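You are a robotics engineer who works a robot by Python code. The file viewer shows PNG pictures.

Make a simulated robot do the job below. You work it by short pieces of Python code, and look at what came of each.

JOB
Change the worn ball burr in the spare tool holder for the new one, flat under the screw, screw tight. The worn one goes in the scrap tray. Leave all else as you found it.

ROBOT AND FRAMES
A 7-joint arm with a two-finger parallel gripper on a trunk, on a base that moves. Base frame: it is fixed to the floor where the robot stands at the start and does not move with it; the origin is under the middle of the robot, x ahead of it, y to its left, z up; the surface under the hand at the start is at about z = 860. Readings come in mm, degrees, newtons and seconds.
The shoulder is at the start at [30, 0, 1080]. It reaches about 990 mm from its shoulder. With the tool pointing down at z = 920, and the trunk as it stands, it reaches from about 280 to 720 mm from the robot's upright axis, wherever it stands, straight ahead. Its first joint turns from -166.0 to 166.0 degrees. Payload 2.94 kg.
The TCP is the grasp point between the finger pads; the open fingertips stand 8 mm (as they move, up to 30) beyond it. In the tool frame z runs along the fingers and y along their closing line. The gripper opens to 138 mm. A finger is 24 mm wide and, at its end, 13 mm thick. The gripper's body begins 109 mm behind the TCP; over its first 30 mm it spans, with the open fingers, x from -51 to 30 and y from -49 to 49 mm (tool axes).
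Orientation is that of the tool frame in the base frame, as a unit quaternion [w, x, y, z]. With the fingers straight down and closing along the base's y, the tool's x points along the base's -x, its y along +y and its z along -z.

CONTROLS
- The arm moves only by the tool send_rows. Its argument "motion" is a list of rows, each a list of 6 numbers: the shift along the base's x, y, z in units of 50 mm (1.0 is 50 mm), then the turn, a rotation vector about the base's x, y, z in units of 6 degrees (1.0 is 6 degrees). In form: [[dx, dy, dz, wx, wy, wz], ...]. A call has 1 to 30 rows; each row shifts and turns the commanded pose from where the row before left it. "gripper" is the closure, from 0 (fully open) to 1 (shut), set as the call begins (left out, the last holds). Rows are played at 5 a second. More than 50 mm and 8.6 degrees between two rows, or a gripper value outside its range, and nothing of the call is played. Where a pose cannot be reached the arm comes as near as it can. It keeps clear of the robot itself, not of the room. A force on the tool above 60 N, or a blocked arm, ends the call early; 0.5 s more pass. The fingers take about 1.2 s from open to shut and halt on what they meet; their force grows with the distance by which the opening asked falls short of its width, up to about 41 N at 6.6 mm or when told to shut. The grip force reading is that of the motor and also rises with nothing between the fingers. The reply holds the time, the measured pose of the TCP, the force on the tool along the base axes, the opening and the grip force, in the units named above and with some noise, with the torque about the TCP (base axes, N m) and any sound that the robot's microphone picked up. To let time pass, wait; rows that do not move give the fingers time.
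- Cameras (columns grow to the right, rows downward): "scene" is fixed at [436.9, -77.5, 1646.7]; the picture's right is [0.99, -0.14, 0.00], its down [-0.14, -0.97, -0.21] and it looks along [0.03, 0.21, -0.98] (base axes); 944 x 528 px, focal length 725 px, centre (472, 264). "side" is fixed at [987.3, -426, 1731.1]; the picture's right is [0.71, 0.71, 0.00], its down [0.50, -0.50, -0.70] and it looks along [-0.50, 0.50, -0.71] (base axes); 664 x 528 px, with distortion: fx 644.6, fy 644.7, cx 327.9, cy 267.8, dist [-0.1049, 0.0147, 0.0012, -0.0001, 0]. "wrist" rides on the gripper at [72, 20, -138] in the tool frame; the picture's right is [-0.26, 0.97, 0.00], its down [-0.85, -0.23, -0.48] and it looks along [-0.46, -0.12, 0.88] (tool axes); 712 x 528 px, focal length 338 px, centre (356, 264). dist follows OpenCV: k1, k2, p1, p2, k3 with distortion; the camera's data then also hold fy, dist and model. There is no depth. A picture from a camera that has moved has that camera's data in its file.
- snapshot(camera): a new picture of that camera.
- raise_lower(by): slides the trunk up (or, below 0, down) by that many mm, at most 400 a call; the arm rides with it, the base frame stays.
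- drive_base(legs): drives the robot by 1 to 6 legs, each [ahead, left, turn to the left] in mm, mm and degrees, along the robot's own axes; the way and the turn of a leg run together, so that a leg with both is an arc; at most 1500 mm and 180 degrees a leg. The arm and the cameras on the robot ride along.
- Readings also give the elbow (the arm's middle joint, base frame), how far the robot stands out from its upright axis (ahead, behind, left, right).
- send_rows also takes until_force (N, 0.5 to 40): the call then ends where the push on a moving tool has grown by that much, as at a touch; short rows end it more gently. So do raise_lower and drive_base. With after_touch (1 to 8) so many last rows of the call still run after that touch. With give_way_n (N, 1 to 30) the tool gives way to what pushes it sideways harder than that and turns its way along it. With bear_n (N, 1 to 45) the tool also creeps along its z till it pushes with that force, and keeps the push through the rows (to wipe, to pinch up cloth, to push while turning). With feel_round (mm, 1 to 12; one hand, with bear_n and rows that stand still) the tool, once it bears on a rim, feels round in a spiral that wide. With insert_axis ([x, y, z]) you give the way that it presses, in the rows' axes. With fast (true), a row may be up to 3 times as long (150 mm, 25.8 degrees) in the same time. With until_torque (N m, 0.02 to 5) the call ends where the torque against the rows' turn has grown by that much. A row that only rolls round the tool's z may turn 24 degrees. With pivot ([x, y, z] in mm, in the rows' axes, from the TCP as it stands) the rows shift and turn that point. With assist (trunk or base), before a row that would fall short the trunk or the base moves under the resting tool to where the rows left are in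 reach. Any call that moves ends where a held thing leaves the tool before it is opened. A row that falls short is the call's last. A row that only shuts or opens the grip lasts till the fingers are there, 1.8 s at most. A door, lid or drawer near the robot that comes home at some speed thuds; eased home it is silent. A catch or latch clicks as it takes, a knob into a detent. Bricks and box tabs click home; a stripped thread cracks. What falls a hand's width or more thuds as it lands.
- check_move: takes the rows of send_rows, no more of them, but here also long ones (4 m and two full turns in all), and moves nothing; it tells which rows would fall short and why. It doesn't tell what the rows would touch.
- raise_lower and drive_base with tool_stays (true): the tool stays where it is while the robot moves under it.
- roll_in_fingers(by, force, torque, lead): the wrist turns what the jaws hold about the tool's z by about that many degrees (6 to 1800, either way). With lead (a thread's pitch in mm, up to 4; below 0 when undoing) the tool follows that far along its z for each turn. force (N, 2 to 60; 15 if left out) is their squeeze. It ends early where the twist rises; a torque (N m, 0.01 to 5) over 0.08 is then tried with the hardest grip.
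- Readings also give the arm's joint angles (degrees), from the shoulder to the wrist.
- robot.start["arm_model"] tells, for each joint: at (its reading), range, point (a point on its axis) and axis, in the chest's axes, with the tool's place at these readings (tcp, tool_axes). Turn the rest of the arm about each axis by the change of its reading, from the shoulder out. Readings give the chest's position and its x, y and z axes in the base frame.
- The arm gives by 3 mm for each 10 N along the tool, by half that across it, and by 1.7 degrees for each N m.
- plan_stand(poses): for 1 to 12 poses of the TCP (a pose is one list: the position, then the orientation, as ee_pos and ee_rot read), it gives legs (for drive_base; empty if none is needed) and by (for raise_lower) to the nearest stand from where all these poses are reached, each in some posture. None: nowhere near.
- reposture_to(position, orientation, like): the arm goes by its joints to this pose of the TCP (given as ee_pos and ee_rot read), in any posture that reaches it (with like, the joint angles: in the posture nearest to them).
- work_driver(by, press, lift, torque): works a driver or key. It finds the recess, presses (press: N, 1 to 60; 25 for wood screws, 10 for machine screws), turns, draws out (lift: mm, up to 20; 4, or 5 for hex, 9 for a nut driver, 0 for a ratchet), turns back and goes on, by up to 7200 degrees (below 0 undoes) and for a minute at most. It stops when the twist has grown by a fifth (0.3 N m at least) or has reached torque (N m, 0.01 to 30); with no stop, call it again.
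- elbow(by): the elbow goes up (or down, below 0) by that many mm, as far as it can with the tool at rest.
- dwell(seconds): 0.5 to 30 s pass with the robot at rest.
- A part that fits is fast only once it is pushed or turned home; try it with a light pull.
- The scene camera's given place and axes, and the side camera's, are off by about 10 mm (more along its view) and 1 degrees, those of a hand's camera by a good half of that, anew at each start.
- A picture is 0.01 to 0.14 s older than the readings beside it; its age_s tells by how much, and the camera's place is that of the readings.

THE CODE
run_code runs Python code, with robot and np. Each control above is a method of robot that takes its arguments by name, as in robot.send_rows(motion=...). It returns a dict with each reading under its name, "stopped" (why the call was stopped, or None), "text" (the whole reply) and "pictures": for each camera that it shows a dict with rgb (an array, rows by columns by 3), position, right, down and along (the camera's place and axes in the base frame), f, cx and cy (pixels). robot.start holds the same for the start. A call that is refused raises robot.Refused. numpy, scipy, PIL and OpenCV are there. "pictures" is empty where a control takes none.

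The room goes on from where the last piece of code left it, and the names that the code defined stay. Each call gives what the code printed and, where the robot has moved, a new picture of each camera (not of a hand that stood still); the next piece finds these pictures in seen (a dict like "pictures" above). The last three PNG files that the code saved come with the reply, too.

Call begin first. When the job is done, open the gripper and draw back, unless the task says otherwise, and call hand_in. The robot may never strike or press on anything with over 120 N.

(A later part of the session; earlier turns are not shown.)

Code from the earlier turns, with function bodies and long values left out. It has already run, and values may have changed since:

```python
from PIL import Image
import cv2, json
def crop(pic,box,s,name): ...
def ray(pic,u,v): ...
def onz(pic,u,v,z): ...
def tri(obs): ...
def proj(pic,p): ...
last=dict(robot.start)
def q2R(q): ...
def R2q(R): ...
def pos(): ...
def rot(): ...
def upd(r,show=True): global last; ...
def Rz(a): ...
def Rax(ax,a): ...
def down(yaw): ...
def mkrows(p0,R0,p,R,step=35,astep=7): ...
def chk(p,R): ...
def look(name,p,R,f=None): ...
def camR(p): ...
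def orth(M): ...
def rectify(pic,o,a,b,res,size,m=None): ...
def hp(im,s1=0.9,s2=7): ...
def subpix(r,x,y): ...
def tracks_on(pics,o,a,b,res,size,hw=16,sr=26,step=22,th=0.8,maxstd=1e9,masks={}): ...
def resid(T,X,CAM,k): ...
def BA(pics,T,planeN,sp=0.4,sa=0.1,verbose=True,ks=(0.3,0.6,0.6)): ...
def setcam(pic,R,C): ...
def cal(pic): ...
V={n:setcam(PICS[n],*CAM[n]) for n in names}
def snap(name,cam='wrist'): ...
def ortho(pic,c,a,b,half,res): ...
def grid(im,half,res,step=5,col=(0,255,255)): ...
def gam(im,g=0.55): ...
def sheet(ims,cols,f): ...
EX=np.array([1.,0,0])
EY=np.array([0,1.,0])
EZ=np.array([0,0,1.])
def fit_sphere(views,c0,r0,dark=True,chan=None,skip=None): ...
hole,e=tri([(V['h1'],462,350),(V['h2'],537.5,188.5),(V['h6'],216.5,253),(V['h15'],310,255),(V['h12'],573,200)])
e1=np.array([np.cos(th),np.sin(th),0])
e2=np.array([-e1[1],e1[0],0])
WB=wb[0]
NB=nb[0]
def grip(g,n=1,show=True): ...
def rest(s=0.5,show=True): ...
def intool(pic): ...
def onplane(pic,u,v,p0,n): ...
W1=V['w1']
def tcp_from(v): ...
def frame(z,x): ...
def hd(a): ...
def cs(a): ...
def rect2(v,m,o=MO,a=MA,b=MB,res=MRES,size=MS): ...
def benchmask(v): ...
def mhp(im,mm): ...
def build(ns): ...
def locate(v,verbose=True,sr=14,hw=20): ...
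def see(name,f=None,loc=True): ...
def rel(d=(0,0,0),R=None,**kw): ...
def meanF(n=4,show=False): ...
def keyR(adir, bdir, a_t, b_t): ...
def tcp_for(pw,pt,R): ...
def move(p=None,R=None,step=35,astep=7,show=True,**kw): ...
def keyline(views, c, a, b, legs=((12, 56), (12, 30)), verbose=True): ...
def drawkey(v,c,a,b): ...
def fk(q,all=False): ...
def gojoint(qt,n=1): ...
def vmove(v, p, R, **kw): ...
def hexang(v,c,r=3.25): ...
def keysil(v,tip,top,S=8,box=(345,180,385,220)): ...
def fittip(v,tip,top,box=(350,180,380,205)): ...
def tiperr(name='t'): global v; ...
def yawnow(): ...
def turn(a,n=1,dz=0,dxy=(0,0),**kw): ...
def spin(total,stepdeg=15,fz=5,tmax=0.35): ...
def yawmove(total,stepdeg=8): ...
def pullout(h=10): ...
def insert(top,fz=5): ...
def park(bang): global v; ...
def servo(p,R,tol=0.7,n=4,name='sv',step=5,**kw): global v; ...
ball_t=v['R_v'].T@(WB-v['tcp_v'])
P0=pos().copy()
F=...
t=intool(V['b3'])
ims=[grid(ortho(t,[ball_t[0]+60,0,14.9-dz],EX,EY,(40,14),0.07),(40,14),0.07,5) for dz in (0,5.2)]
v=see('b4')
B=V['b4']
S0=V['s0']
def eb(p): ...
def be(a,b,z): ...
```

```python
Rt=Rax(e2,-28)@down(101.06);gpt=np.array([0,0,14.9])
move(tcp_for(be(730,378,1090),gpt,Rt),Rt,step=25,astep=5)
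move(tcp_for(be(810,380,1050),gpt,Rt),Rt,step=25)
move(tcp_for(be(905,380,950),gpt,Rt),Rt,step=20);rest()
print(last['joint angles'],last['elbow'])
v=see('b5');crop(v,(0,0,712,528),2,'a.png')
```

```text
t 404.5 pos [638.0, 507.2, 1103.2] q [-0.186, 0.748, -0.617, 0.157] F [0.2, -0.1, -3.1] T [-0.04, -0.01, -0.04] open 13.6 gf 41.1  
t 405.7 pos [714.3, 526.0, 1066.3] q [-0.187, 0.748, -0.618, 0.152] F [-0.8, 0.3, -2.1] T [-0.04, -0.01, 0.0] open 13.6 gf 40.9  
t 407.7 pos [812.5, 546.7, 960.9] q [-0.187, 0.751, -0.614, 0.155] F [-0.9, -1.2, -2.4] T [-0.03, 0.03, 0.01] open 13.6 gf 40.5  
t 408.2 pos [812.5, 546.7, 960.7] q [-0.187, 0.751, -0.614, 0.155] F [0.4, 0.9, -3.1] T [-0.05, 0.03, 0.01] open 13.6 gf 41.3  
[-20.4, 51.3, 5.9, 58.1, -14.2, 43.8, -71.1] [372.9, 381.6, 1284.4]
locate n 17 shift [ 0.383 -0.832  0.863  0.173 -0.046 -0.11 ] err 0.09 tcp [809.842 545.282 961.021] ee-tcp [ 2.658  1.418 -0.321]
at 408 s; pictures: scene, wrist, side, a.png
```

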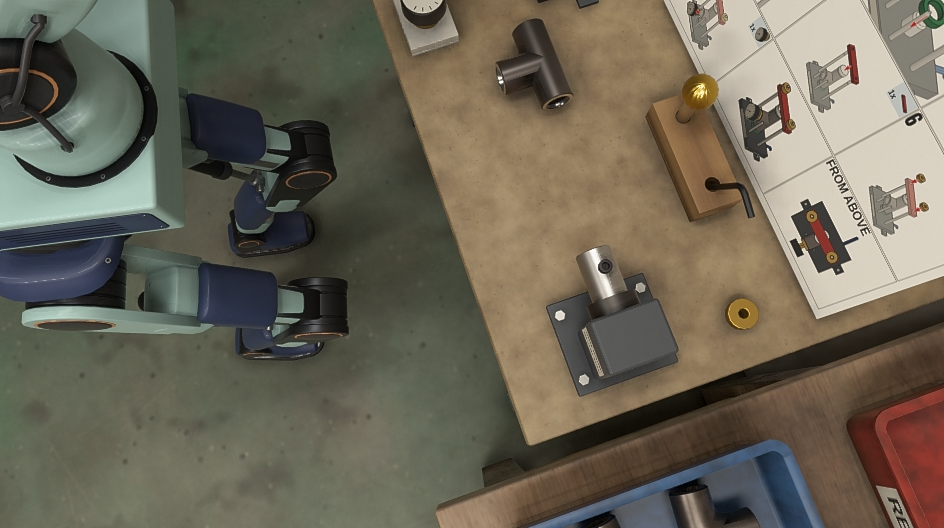

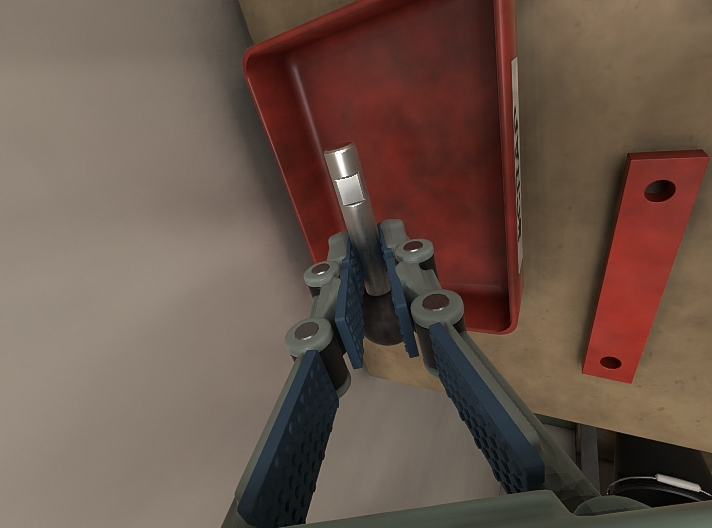

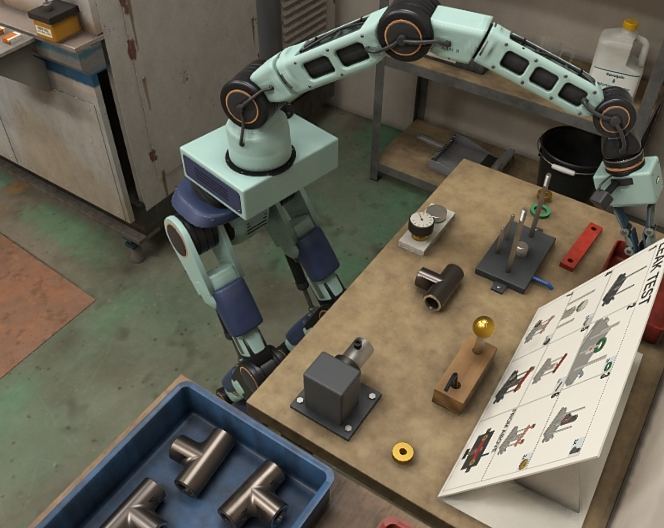

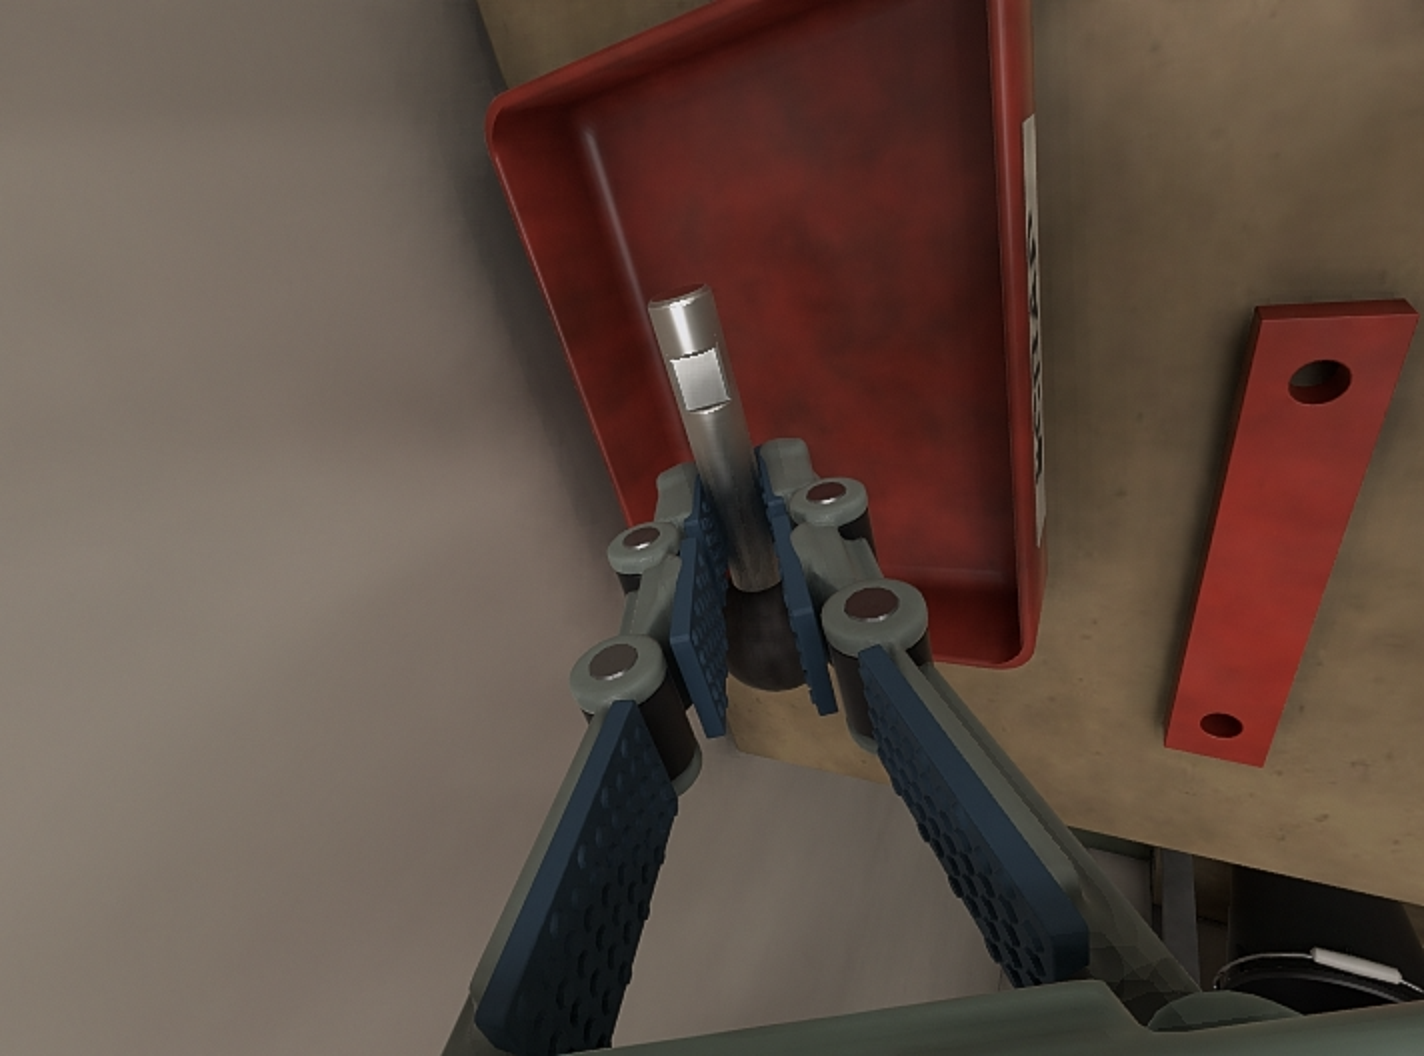

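```python
print([eb(onz(v,*u,910)) for u in [(244,62),(310,255),(503,100),(513,325)]])
Rt2=Rax(e2,-21)@down(101.06)
move(tcp_for(be(918,378,905),gpt,Rt2),Rt2,step=8,astep=2,until_force=5)
r=rel([0,0,-26],step=2,until_force=3)
print(eb(pos()+rot()@gpt))
rel([0,0,2.5],show=False)
print(meanF())
grip(0.86,2);grip(0.76,3)
v=snap('b6')
rel(-60*rot()[:,2],step=12)
v=see('b7');crop(v,(0,0,712,528),2,'a.png')
```

```text
[array([976.5, 278.9, 910. ]), array([981.5, 402. , 910. ]), array([848.1, 325.4, 910. ]), array([849.1, 447.9, 910. ])]
t 410.4 pos [821.3, 545.2, 918.7] q [-0.144, 0.757, -0.627, 0.115] F [-0.5, 0.1, -2.1] T [-0.09, 0.02, 0.01] open 13.6 gf 40.7  
t 413.7 pos [819.8, 544.7, 895.2] q [-0.144, 0.757, -0.627, 0.115] F [-0.6, -0.6, -2.4] T [-0.06, 0.01, -0.01] open 13.6 gf 40.4 STOP stopped in row 13: the force on the tool changed by as much as was asked; the commanded pose now lies on the row's line, as far along as the tool got
[914.5 377.4 881.3]
(array([-0.5, -0.1, -2.6]), array([-0.06,  0.01,  0.01]))
t 415.8 pos [820.1, 546.3, 898.9] q [-0.144, 0.757, -0.627, 0.115] F [-0.2, 0.2, 0.4] T [0.03, -0.01, 0.04] open 19.8 gf 0.2  
t 416.8 pos [818.4, 545.3, 899.8] q [-0.143, 0.757, -0.627, 0.115] F [0.0, 0.8, 2.7] T [-0.04, 0.0, -0.02] open 33.3 gf 0.0  
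t 418.6 pos [797.5, 541.3, 951.4] q [-0.143, 0.757, -0.627, 0.115] F [0.1, 0.3, 0.4] T [-0.01, 0.02, 0.02] open 33.3 gf 0.0  
locate n 26 shift [-0.702 -1.193  0.066  0.081 -0.14  -0.001] err 0.13 tcp [796.215 540.119 953.665] ee-tcp [ 1.285  1.181 -2.265]
at 419 s; pictures: scene, wrist, side, a.png
```

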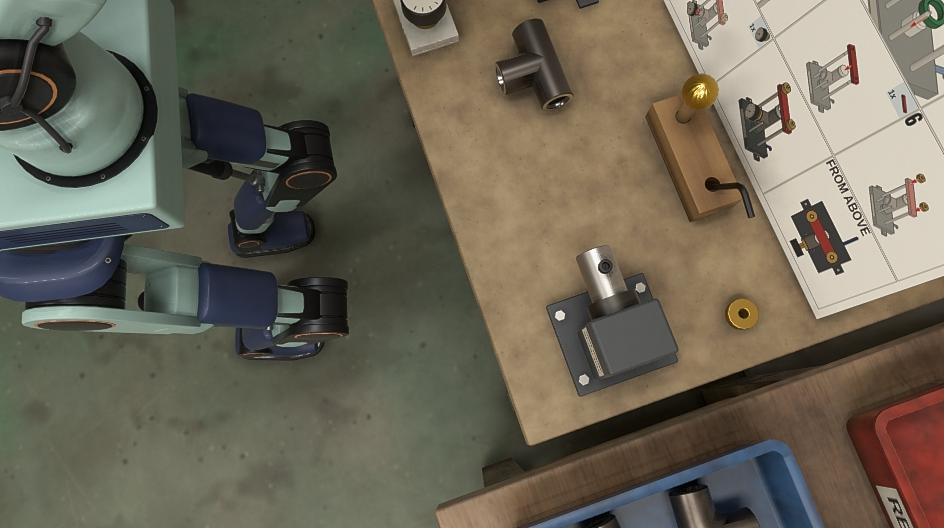

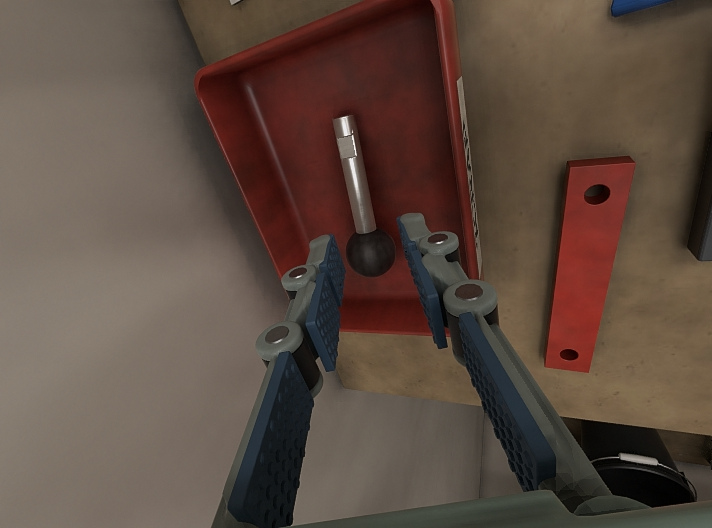

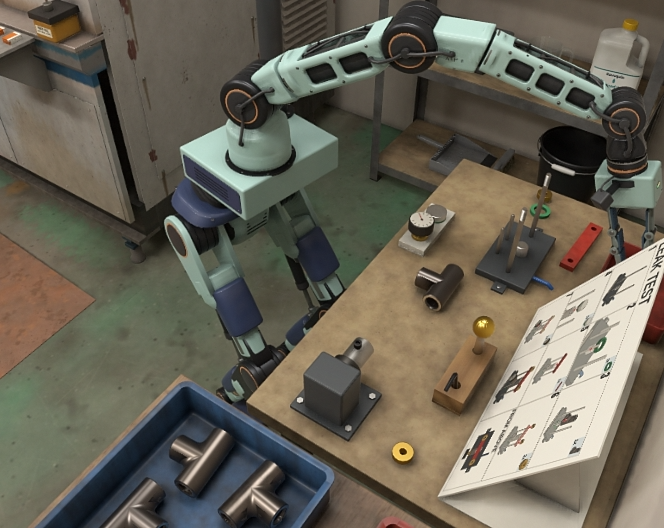

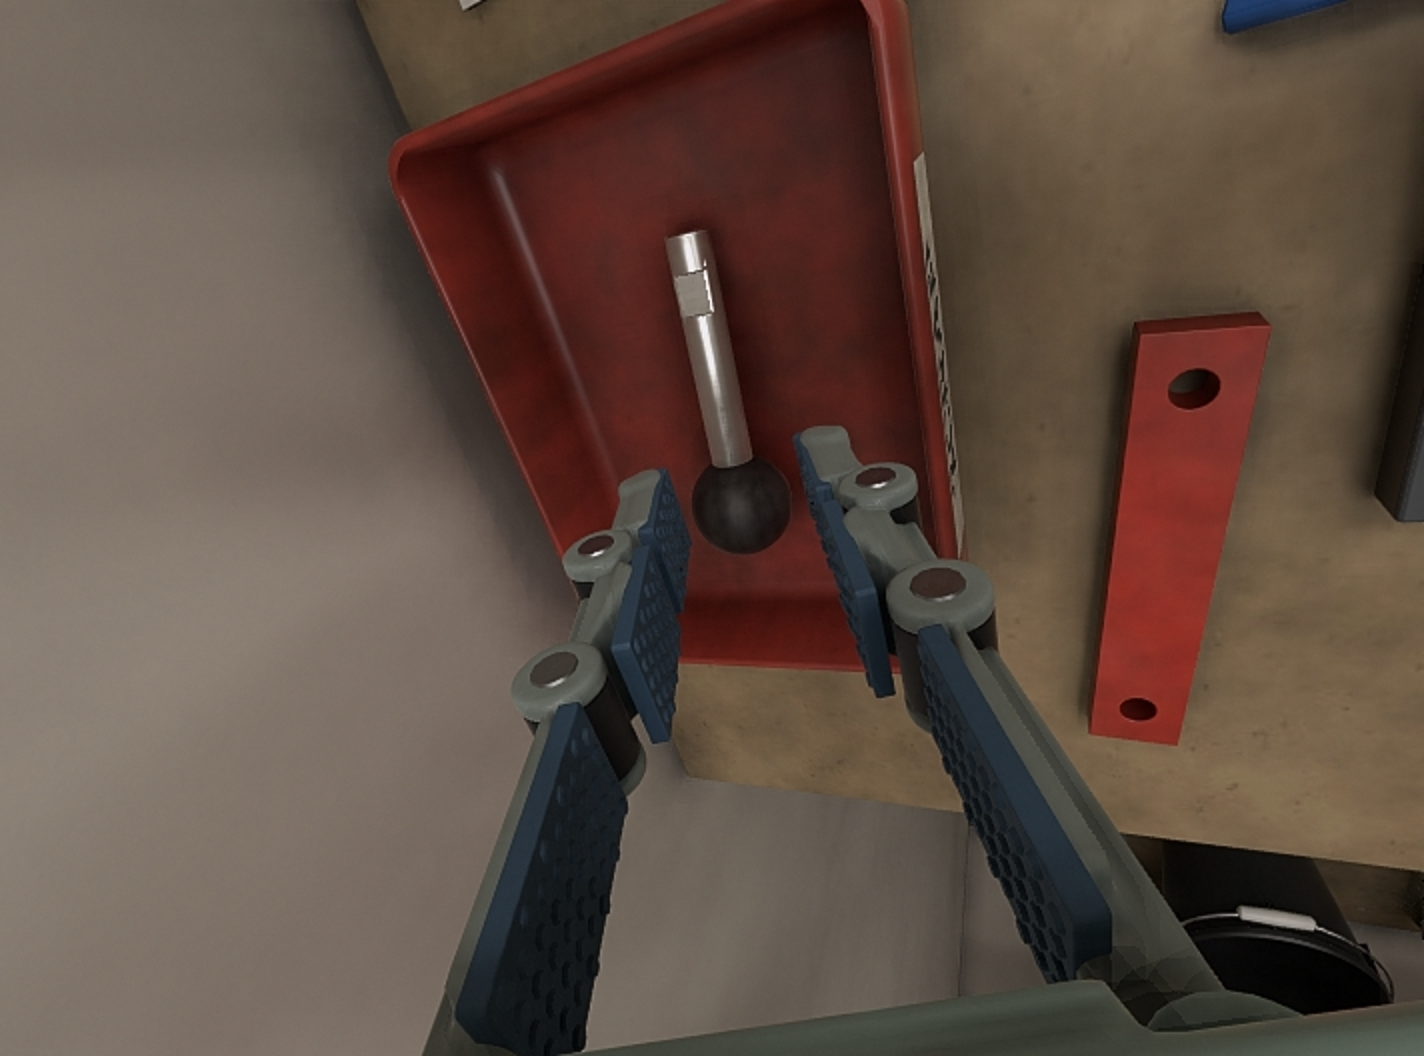

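```python
move(tcp_for(be(855,380,1005),gpt,Rt),Rt,step=20)
move(tcp_for(be(800,380,1060),gpt,Rt),Rt,step=25)
move(tcp_for(be(720,378,1095),gpt,Rt),Rt,step=25)
move([560,400,1120],down(60),step=30)
move([620,220,1090],down(11),step=30,gripper=0.56)
upd(robot.elbow(by=60));print(last['joint angles'],last['elbow'])
Rn=down(11.06)
move(NB+[0,0,65],Rn,step=20);rest(show=False)
v=see('n1');print(fit_sphere([V['n1'],V['p2'],V['b1'],V['b3']],NB,17.2,chan=lambda g:300*g[...,2]/(g.sum(2)+1)))
crop(v,(220,100,540,370),4,'a.png')
```

```text
t 419.9 pos [760.7, 536.6, 1018.7] q [-0.186, 0.751, -0.615, 0.153] F [-0.4, -0.8, -0.3] T [0.04, -0.02, 0.01] open 33.7 gf 0.1  
t 421.2 pos [706.3, 526.3, 1075.0] q [-0.186, 0.748, -0.618, 0.155] F [0.4, 0.3, -0.8] T [-0.02, 0.04, -0.02] open 33.7 gf 0.1  
t 422.4 pos [626.7, 507.2, 1106.8] q [-0.188, 0.75, -0.615, 0.152] F [1.1, 0.2, 0.2] T [-0.01, 0.0, 0.0] open 33.3 gf 0.0  
t 424.4 pos [559.5, 399.0, 1121.8] q [0.001, -0.497, 0.868, 0.003] F [0.1, 0.0, -0.9] T [-0.03, 0.01, 0.02] open 33.3 gf 0.0  
t 426.2 pos [621.9, 216.5, 1089.1] q [-0.005, -0.096, 0.995, 0.001] F [0.0, -0.2, 0.7] T [-0.01, 0.01, -0.03] open 60.0 gf 0.0  
t 426.6 pos [621.9, 216.7, 1089.2] q [-0.005, -0.098, 0.995, 0.0] F [0.2, -0.2, 0.3] T [-0.01, 0.02, 0.0] open 60.0 gf 0.1  
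[-1.9, 25.8, -10.8, 75.4, 4.5, 79.7, -20.4] [279.9, 272.1, 1397.0]
t 428.3 pos [704.5, 207.5, 1022.7] q [0.001, -0.097, 0.995, -0.002] F [-1.1, -0.3, -1.3] T [0.02, 0.01, 0.0] open 60.0 gf 0.3  
locate n 183 shift [-1.319 -0.637 -0.066  0.028 -0.033  0.04 ] err 0.06 tcp [ 704.024  207.036 1022.153] ee-tcp [0.376 0.264 0.447]
(array([705.739, 203.815, 955.467]), np.float64(17.172952212327544), np.float64(0.24750747774801596), 134)
at 429 s; pictures: scene, wrist, side, a.png
```

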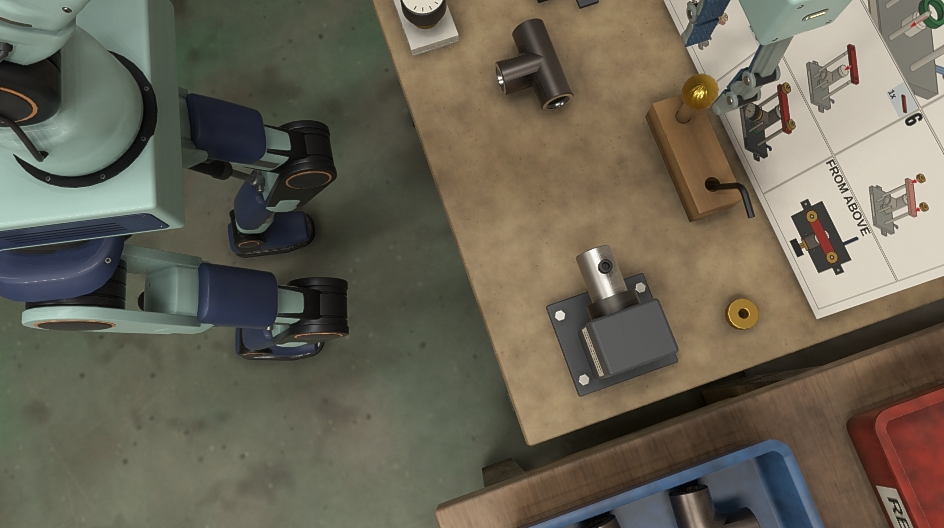

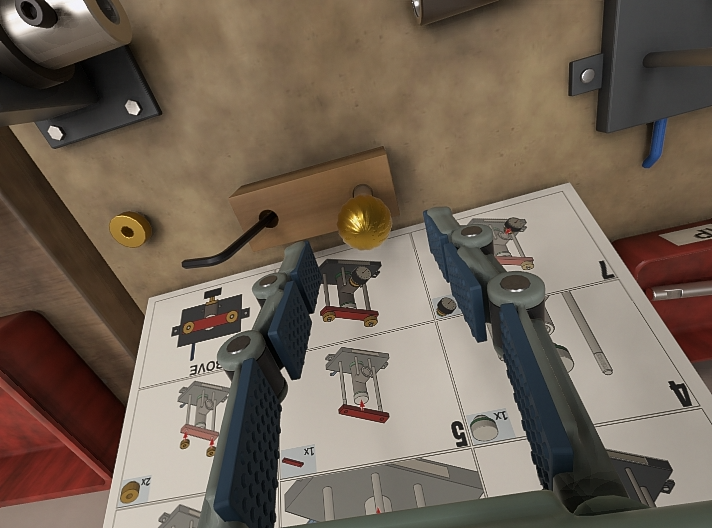

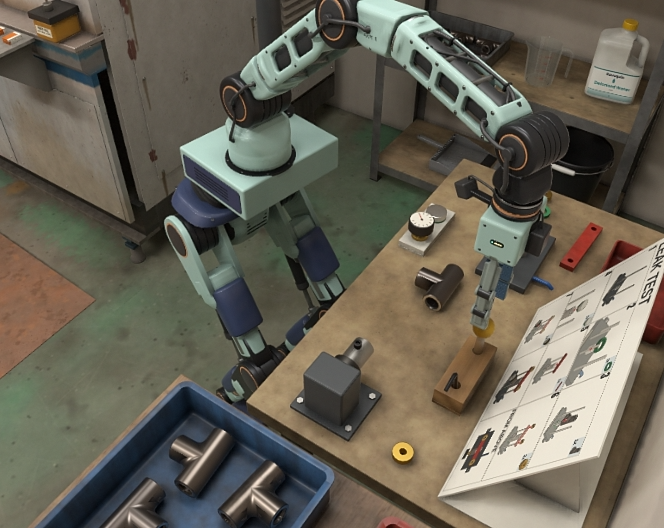

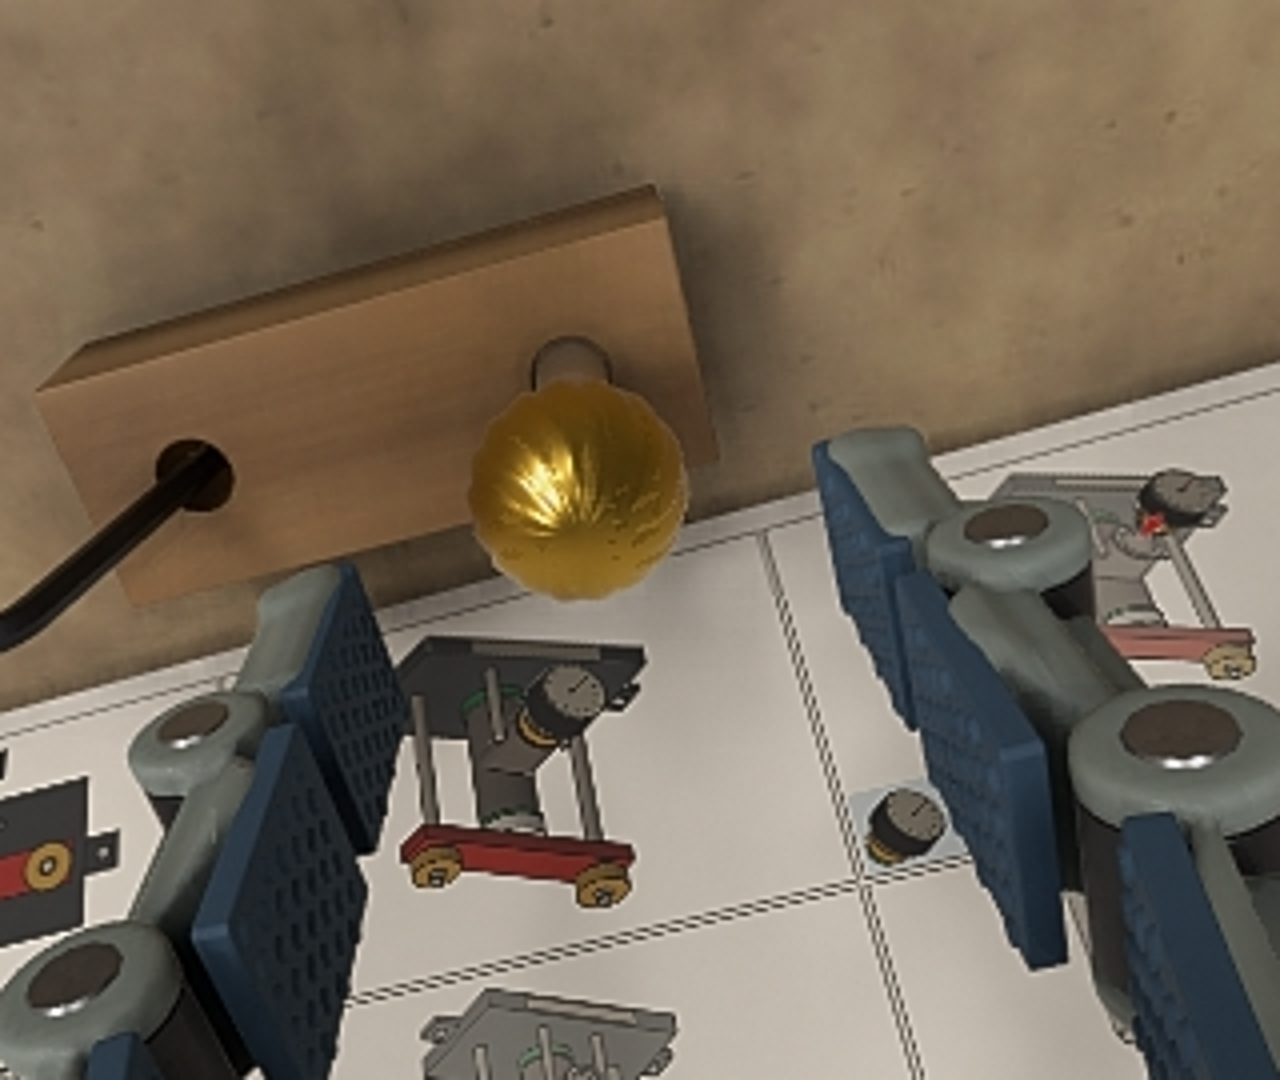

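```python
servo(NB+[0,0,15],Rn,until_force=4)
grip(0.72,2);grip(1.0,5);print(meanF())
v=see('n2');nb_t=v['R_v'].T@(NB-v['tcp_v']);print(nb_t)
rel([0,0,24],step=3,until_force=8);print(meanF())
v=see('n3')
sd=snap('n3s','side');sc=snap('n3c','scene')
a=cv2.resize(v['rgb'][170:270,320:420],None,fx=7,fy=7,interpolation=cv2.INTER_CUBIC)
b=cv2.resize(sd['rgb'][300:370,445:515],None,fx=10,fy=10,interpolation=cv2.INTER_CUBIC)
sheet([a,b],2,'a.png')
```

```text
servo err [  2.02  -2.98 -51.83] [ 0.21  0.27 -0.1 ]
servo err [-0.46  0.89  0.54] [ 0.25  0.2  -0.09]
servo err [-0.28  0.13  0.17] [-0.33 -0.17  0.4 ]
servo err [-0.37  0.16  0.14] [-0.32 -0.2  -0.11]
t 434.8 pos [705.5, 204.2, 970.6] q [0.001, -0.097, 0.995, -0.001] F [-0.7, 0.2, -0.3] T [-0.01, 0.02, -0.02] open 38.4 gf 0.3  
t 436.4 pos [705.5, 204.3, 970.6] q [0.001, -0.097, 0.995, -0.001] F [-0.1, -0.1, -0.4] T [-0.01, 0.01, -0.02] open 35.0 gf 40.7  
(array([-0.4,  0. , -0.2]), array([ 0.03, -0.01,  0.04]))
locate n 172 shift [-0.477  0.183  0.548  0.023  0.012  0.006] err 0.06 tcp [705.769 204.008 970.724] ee-tcp [-0.269  0.292 -0.124]
[-0.209  0.021 15.378]
t 439.3 pos [705.6, 204.1, 994.5] q [0.001, -0.097, 0.995, -0.001] F [0.2, 0.2, -3.0] T [0.0, 0.03, 0.0] open 35.0 gf 40.9  
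(array([ 0.4, -0.5, -2.5]), array([ 0.  , -0.01,  0.03]))
locate n 180 shift [-0.475 -0.326 -0.192  0.065 -0.023  0.046] err 0.06 tcp [706.154 203.881 993.987] ee-tcp [-0.554  0.219  0.313]
at 440 s; pictures: scene, wrist, side, a.png
```

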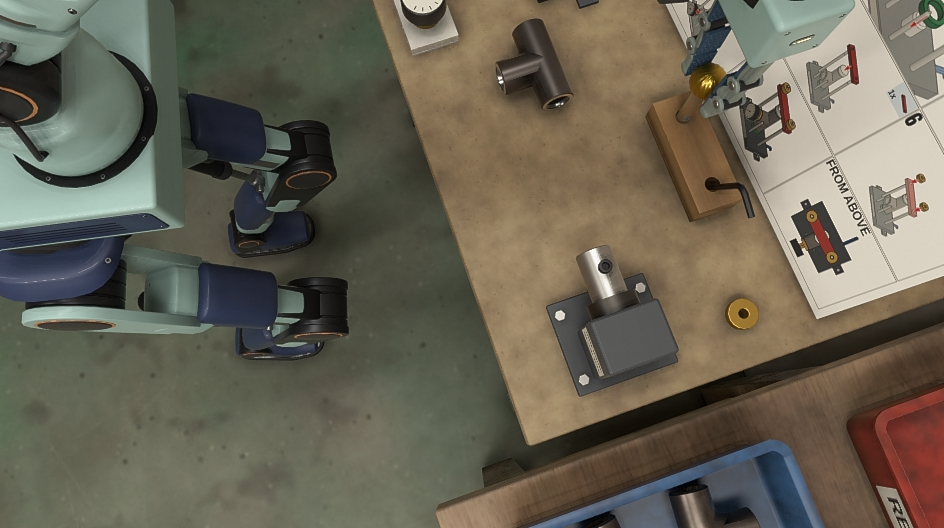

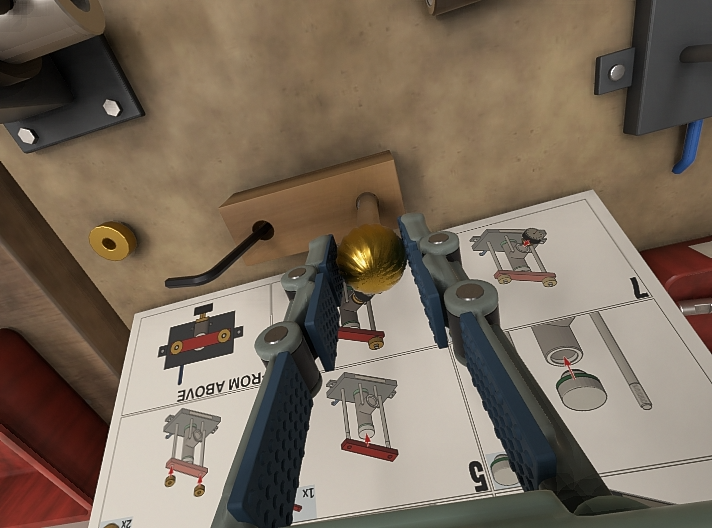

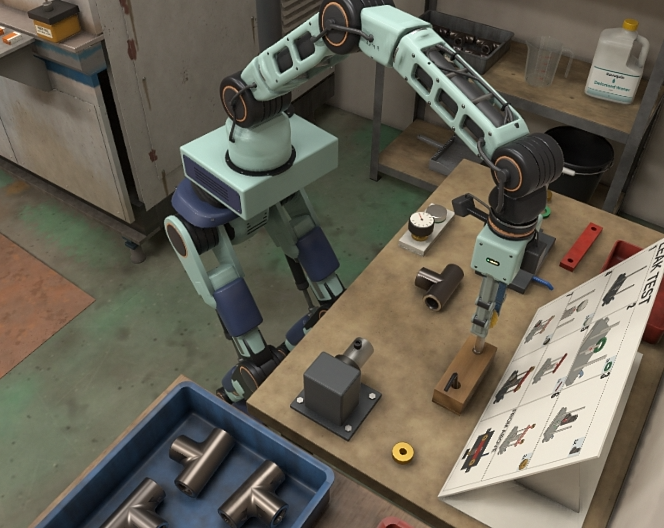

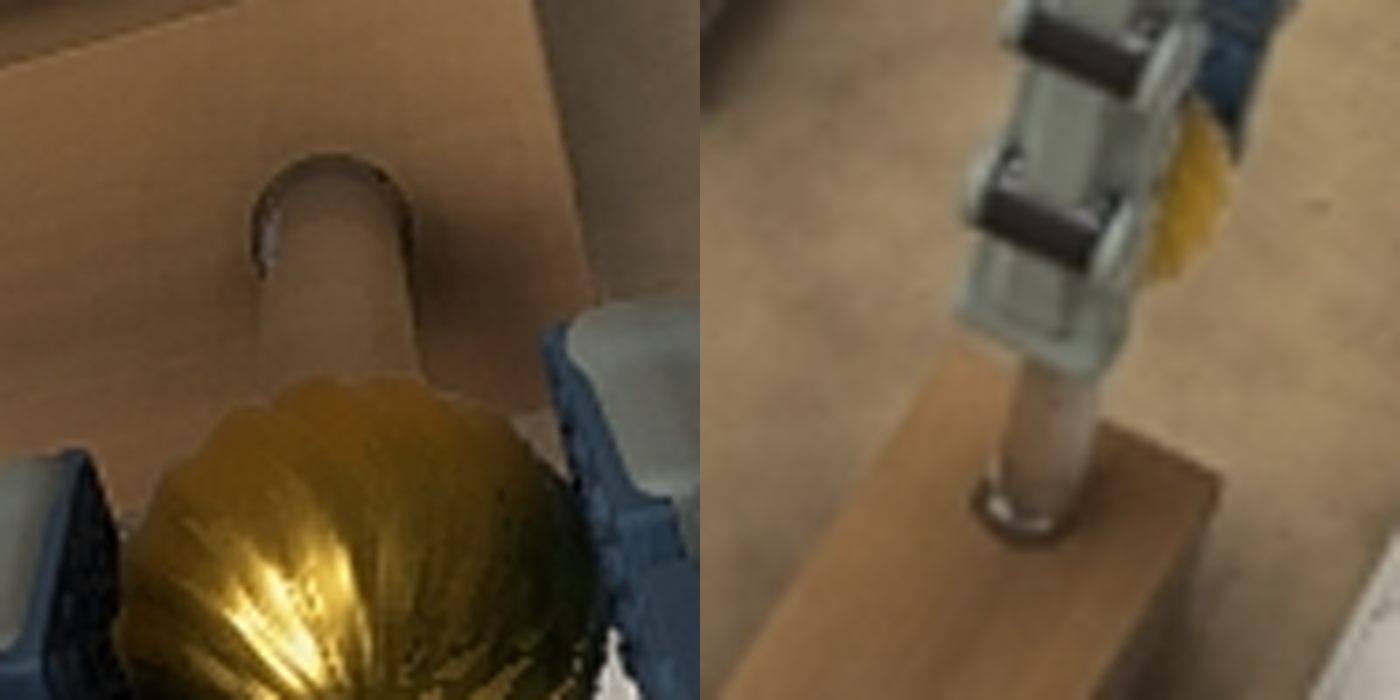

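```python
rel([0,0,-8],step=3)
move(pos(),Rz(-79)@rot(),astep=5,until_force=8)
print(meanF())
rel([0,0,-20],step=2,until_force=3);print(pos(),meanF())
grip(0.70,2);grip(0.56,2)
rel([0,0,50],step=15)
move(pos(),Rn)
v=see('n4');NB2=fit_sphere([V['n4']],NB,17.17,chan=lambda g:300*g[...,2]/(g.sum(2)+1));print(proj(v,NB),proj(v,NB2[0]),proj(v,hole))
crop(v,(220,100,540,370),4,'a.png')
```

```text
t 441.1 pos [705.7, 204.8, 984.0] q [0.001, -0.097, 0.995, -0.001] F [0.8, -1.2, -3.7] T [0.03, 0.0, -0.01] open 35.0 gf 41.1  
t 444.8 pos [707.4, 205.7, 986.6] q [-0.001, 0.557, 0.83, 0.0] F [-0.5, 0.7, -2.8] T [-0.03, -0.01, 0.01] open 35.0 gf 40.2  
(array([-0.3, -0.4, -2.7]), array([0.06, 0.04, 0.01]))
t 448.3 pos [704.9, 204.1, 970.0] q [0.001, 0.557, 0.831, 0.0] F [-1.3, 0.1, -1.5] T [-0.03, 0.01, -0.02] open 35.0 gf 41.0 STOP stopped in row 10: the force on the tool changed by as much as was asked; the commanded pose now lies on the row's line, as far along as the tool got
[704.9 204.1 970. ] (array([-0.2,  0.6, -2.6]), array([ 0.  , -0.01,  0.  ]))
t 450.1 pos [704.9, 204.1, 970.0] q [0.0, 0.557, 0.831, 0.001] F [0.4, 0.1, -0.1] T [0.02, 0.0, -0.04] open 41.1 gf 0.1  
t 450.9 pos [704.9, 204.1, 970.0] q [0.0, 0.557, 0.831, 0.001] F [-0.6, -0.3, -0.1] T [0.01, -0.04, 0.0] open 60.8 gf 0.0  
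t 452.2 pos [704.4, 205.0, 1020.9] q [0.001, 0.557, 0.83, 0.0] F [0.8, 1.0, 0.0] T [0.0, 0.04, -0.01] open 61.1 gf 0.3  
t 455.0 pos [705.6, 204.8, 1021.0] q [0.001, -0.096, 0.995, -0.001] F [0.1, 0.6, 0.7] T [0.0, -0.03, 0.01] open 61.1 gf 0.0  
locate n 183 shift [-0.13   0.179 -0.097  0.066  0.047 -0.149] err 0.05 tcp [ 705.28   205.079 1020.165] ee-tcp [ 0.32  -0.279  0.835]
Traceback (most recent call last):
  File "code64", line 9, in <module>
    v=see('n4');NB2=fit_sphere([V['n4']],NB,17.17,chan=lambda g:300*g[...,2]/(g.sum(2)+1));print(proj(v,NB),proj(v,NB2[0]),proj(v,hole))
                    ~~~~~~~~~~^^^^^^^^^^^^^^^^^^^^^^^^^^^^^^^^^^^^^^^^^^^^^^^^^^^^^^^^^^^^
  File "code16", line 24, in fit_sphere
    s=least_squares(f,np.r_[c,r],loss='cauchy',f_scale=0.2);c=s.x[:3];r=s.x[3]
  File "code16", line 23, in <lambda>
    f=lambda x:np.linalg.norm(np.cross(x[:3]-D[:,:3],D[:,3:]),axis=1)-x[3]
                                             ~^^^^^^
IndexError: too many indices for array: array is 1-dimensional, but 2 were indexed
at 455 s; pictures: scene, wrist, side
```

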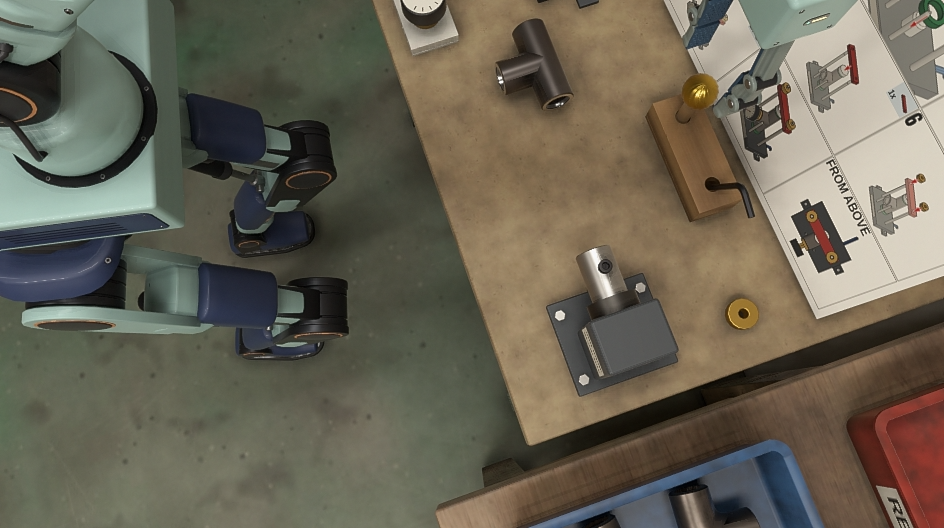

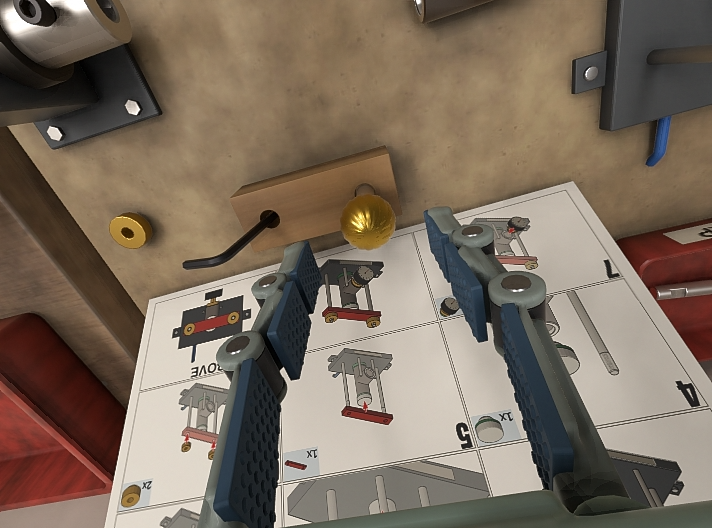

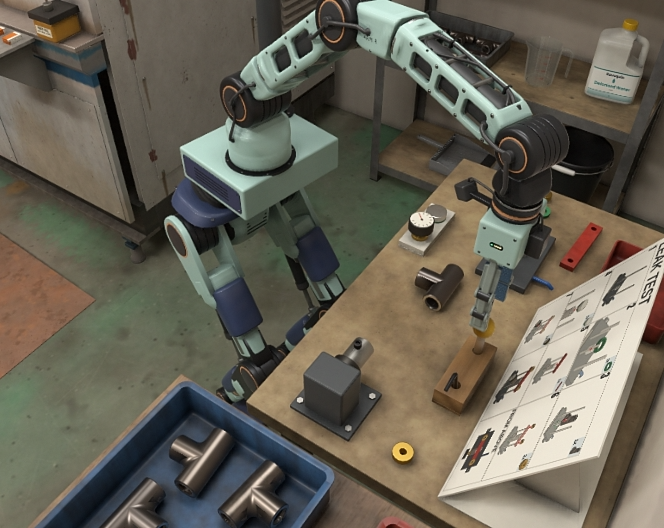

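```python
beta=20;psi=15
s_t=np.array([cs(beta)[0],0,cs(beta)[1]]);g_t=np.array([0,0,18.])
Rp=keyR(-EZ,hd(psi+90),s_t,EY);print(Rp)
pp=tcp_for(NB-33*EZ,g_t,Rp);print(pp)
move([650,190,1050],down(psi),gripper=0.72)
chk(pp-55*Rp[:,2]+[0,0,50],Rp)
move(pp-55*Rp[:,2]+[0,0,50],Rp,step=15,astep=4);rest(show=False)
print(last['joint angles'],last['elbow'])
v=see('n5')
im=Image.fromarray(v['rgb']).rotate(180); im.resize((1424,1056),Image.BICUBIC).save('a.png')
```

```text
[[-0.33  -0.259  0.908]
 [-0.089  0.966  0.243]
 [-0.94   0.    -0.342]]
[689.657 199.689 928.502]
t 455.9 pos [649.2, 191.4, 1048.2] q [-0.001, -0.131, 0.991, -0.001] F [-0.6, 0.0, 0.0] T [-0.02, -0.03, -0.01] open 37.8 gf 0.1  
every row is in reach
t 459.8 pos [642.1, 183.3, 998.5] q [0.566, -0.107, 0.814, 0.074] F [0.3, 1.2, -0.4] T [0.0, -0.02, 0.01] open 37.8 gf 0.0  
[39.0, 23.6, 13.7, 133.8, 129.1, 49.7, -164.9] [230.7, 165.8, 1402.2]
locate n 26 shift [-0.485 -0.705 -0.111  0.152  0.044  0.014] err 0.04 tcp [ 640.845  183.344 1000.088] ee-tcp [ 1.355  0.156 -1.488]
at 460 s; pictures: scene, wrist, side, a.png
```

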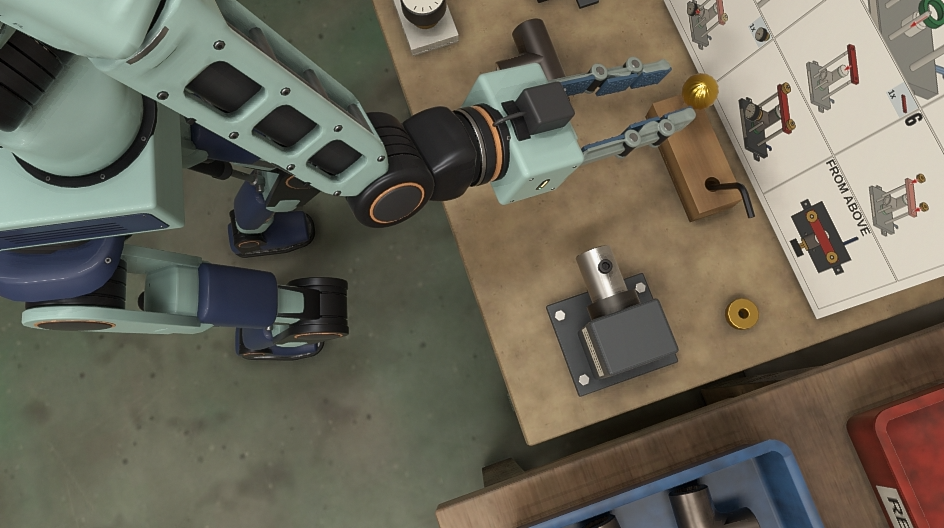

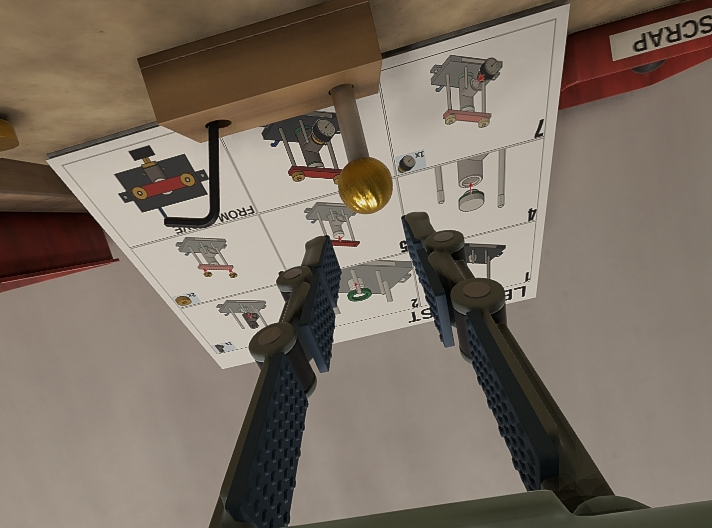

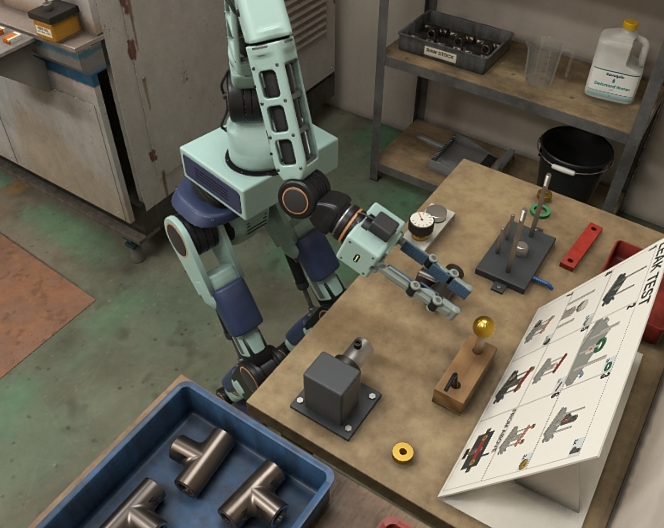

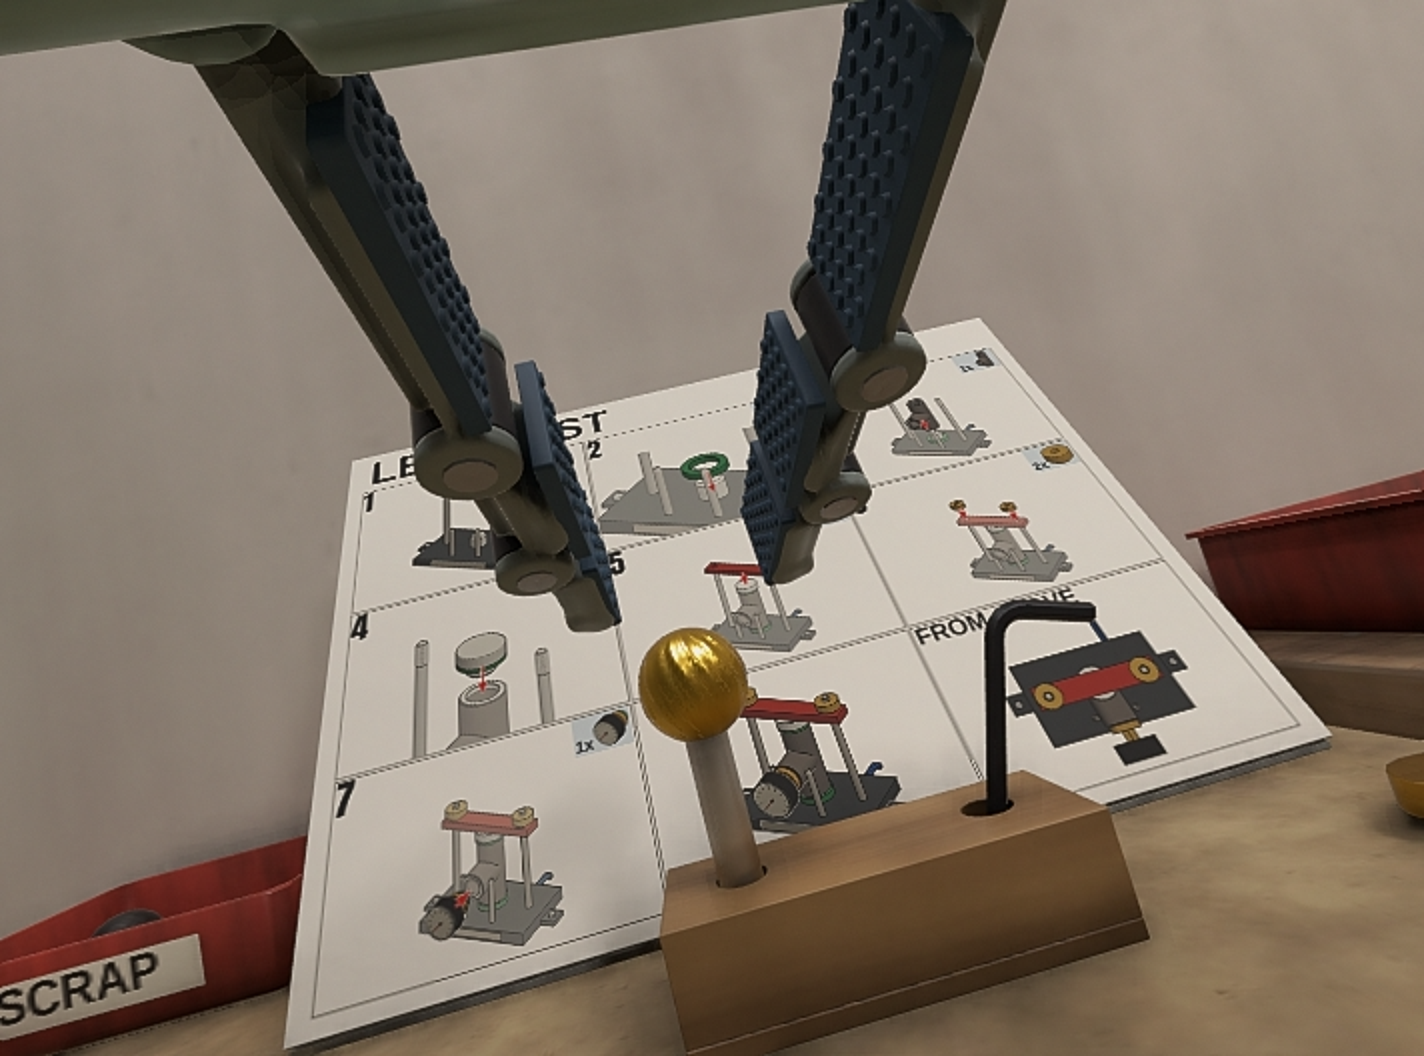

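```python
def chkpath(wps,step=20,astep=8):
    p,R=pos(),rot();rows=[]
    for q,Rq in wps: rows+=mkrows(p,R,q,Rq,step,astep);p,R=np.array(q,float),Rq
    print(len(rows),robot.check_move(motion=rows[:30])['text'])
chkpath([(pp-45*hd(psi)+[0,0,10],Rp),(pp,Rp),(pp+[0,0,60],Rp)])
nb2=fit_sphere([V['n4'],V['n5']],NB,17.17,chan=lambda g:300*g[...,2]/(g.sum(2)+1));print(nb2)
hole2=hole+80*e2;print(hole2)
```

```text
10 every row is in reach
(array([705.859, 204.086, 955.626]), np.float64(17.091649460263643), np.float64(0.3396443638697946), 69)
[705.822 204.307 895.461]
at 460 s; pictures: scene, wrist, side
```

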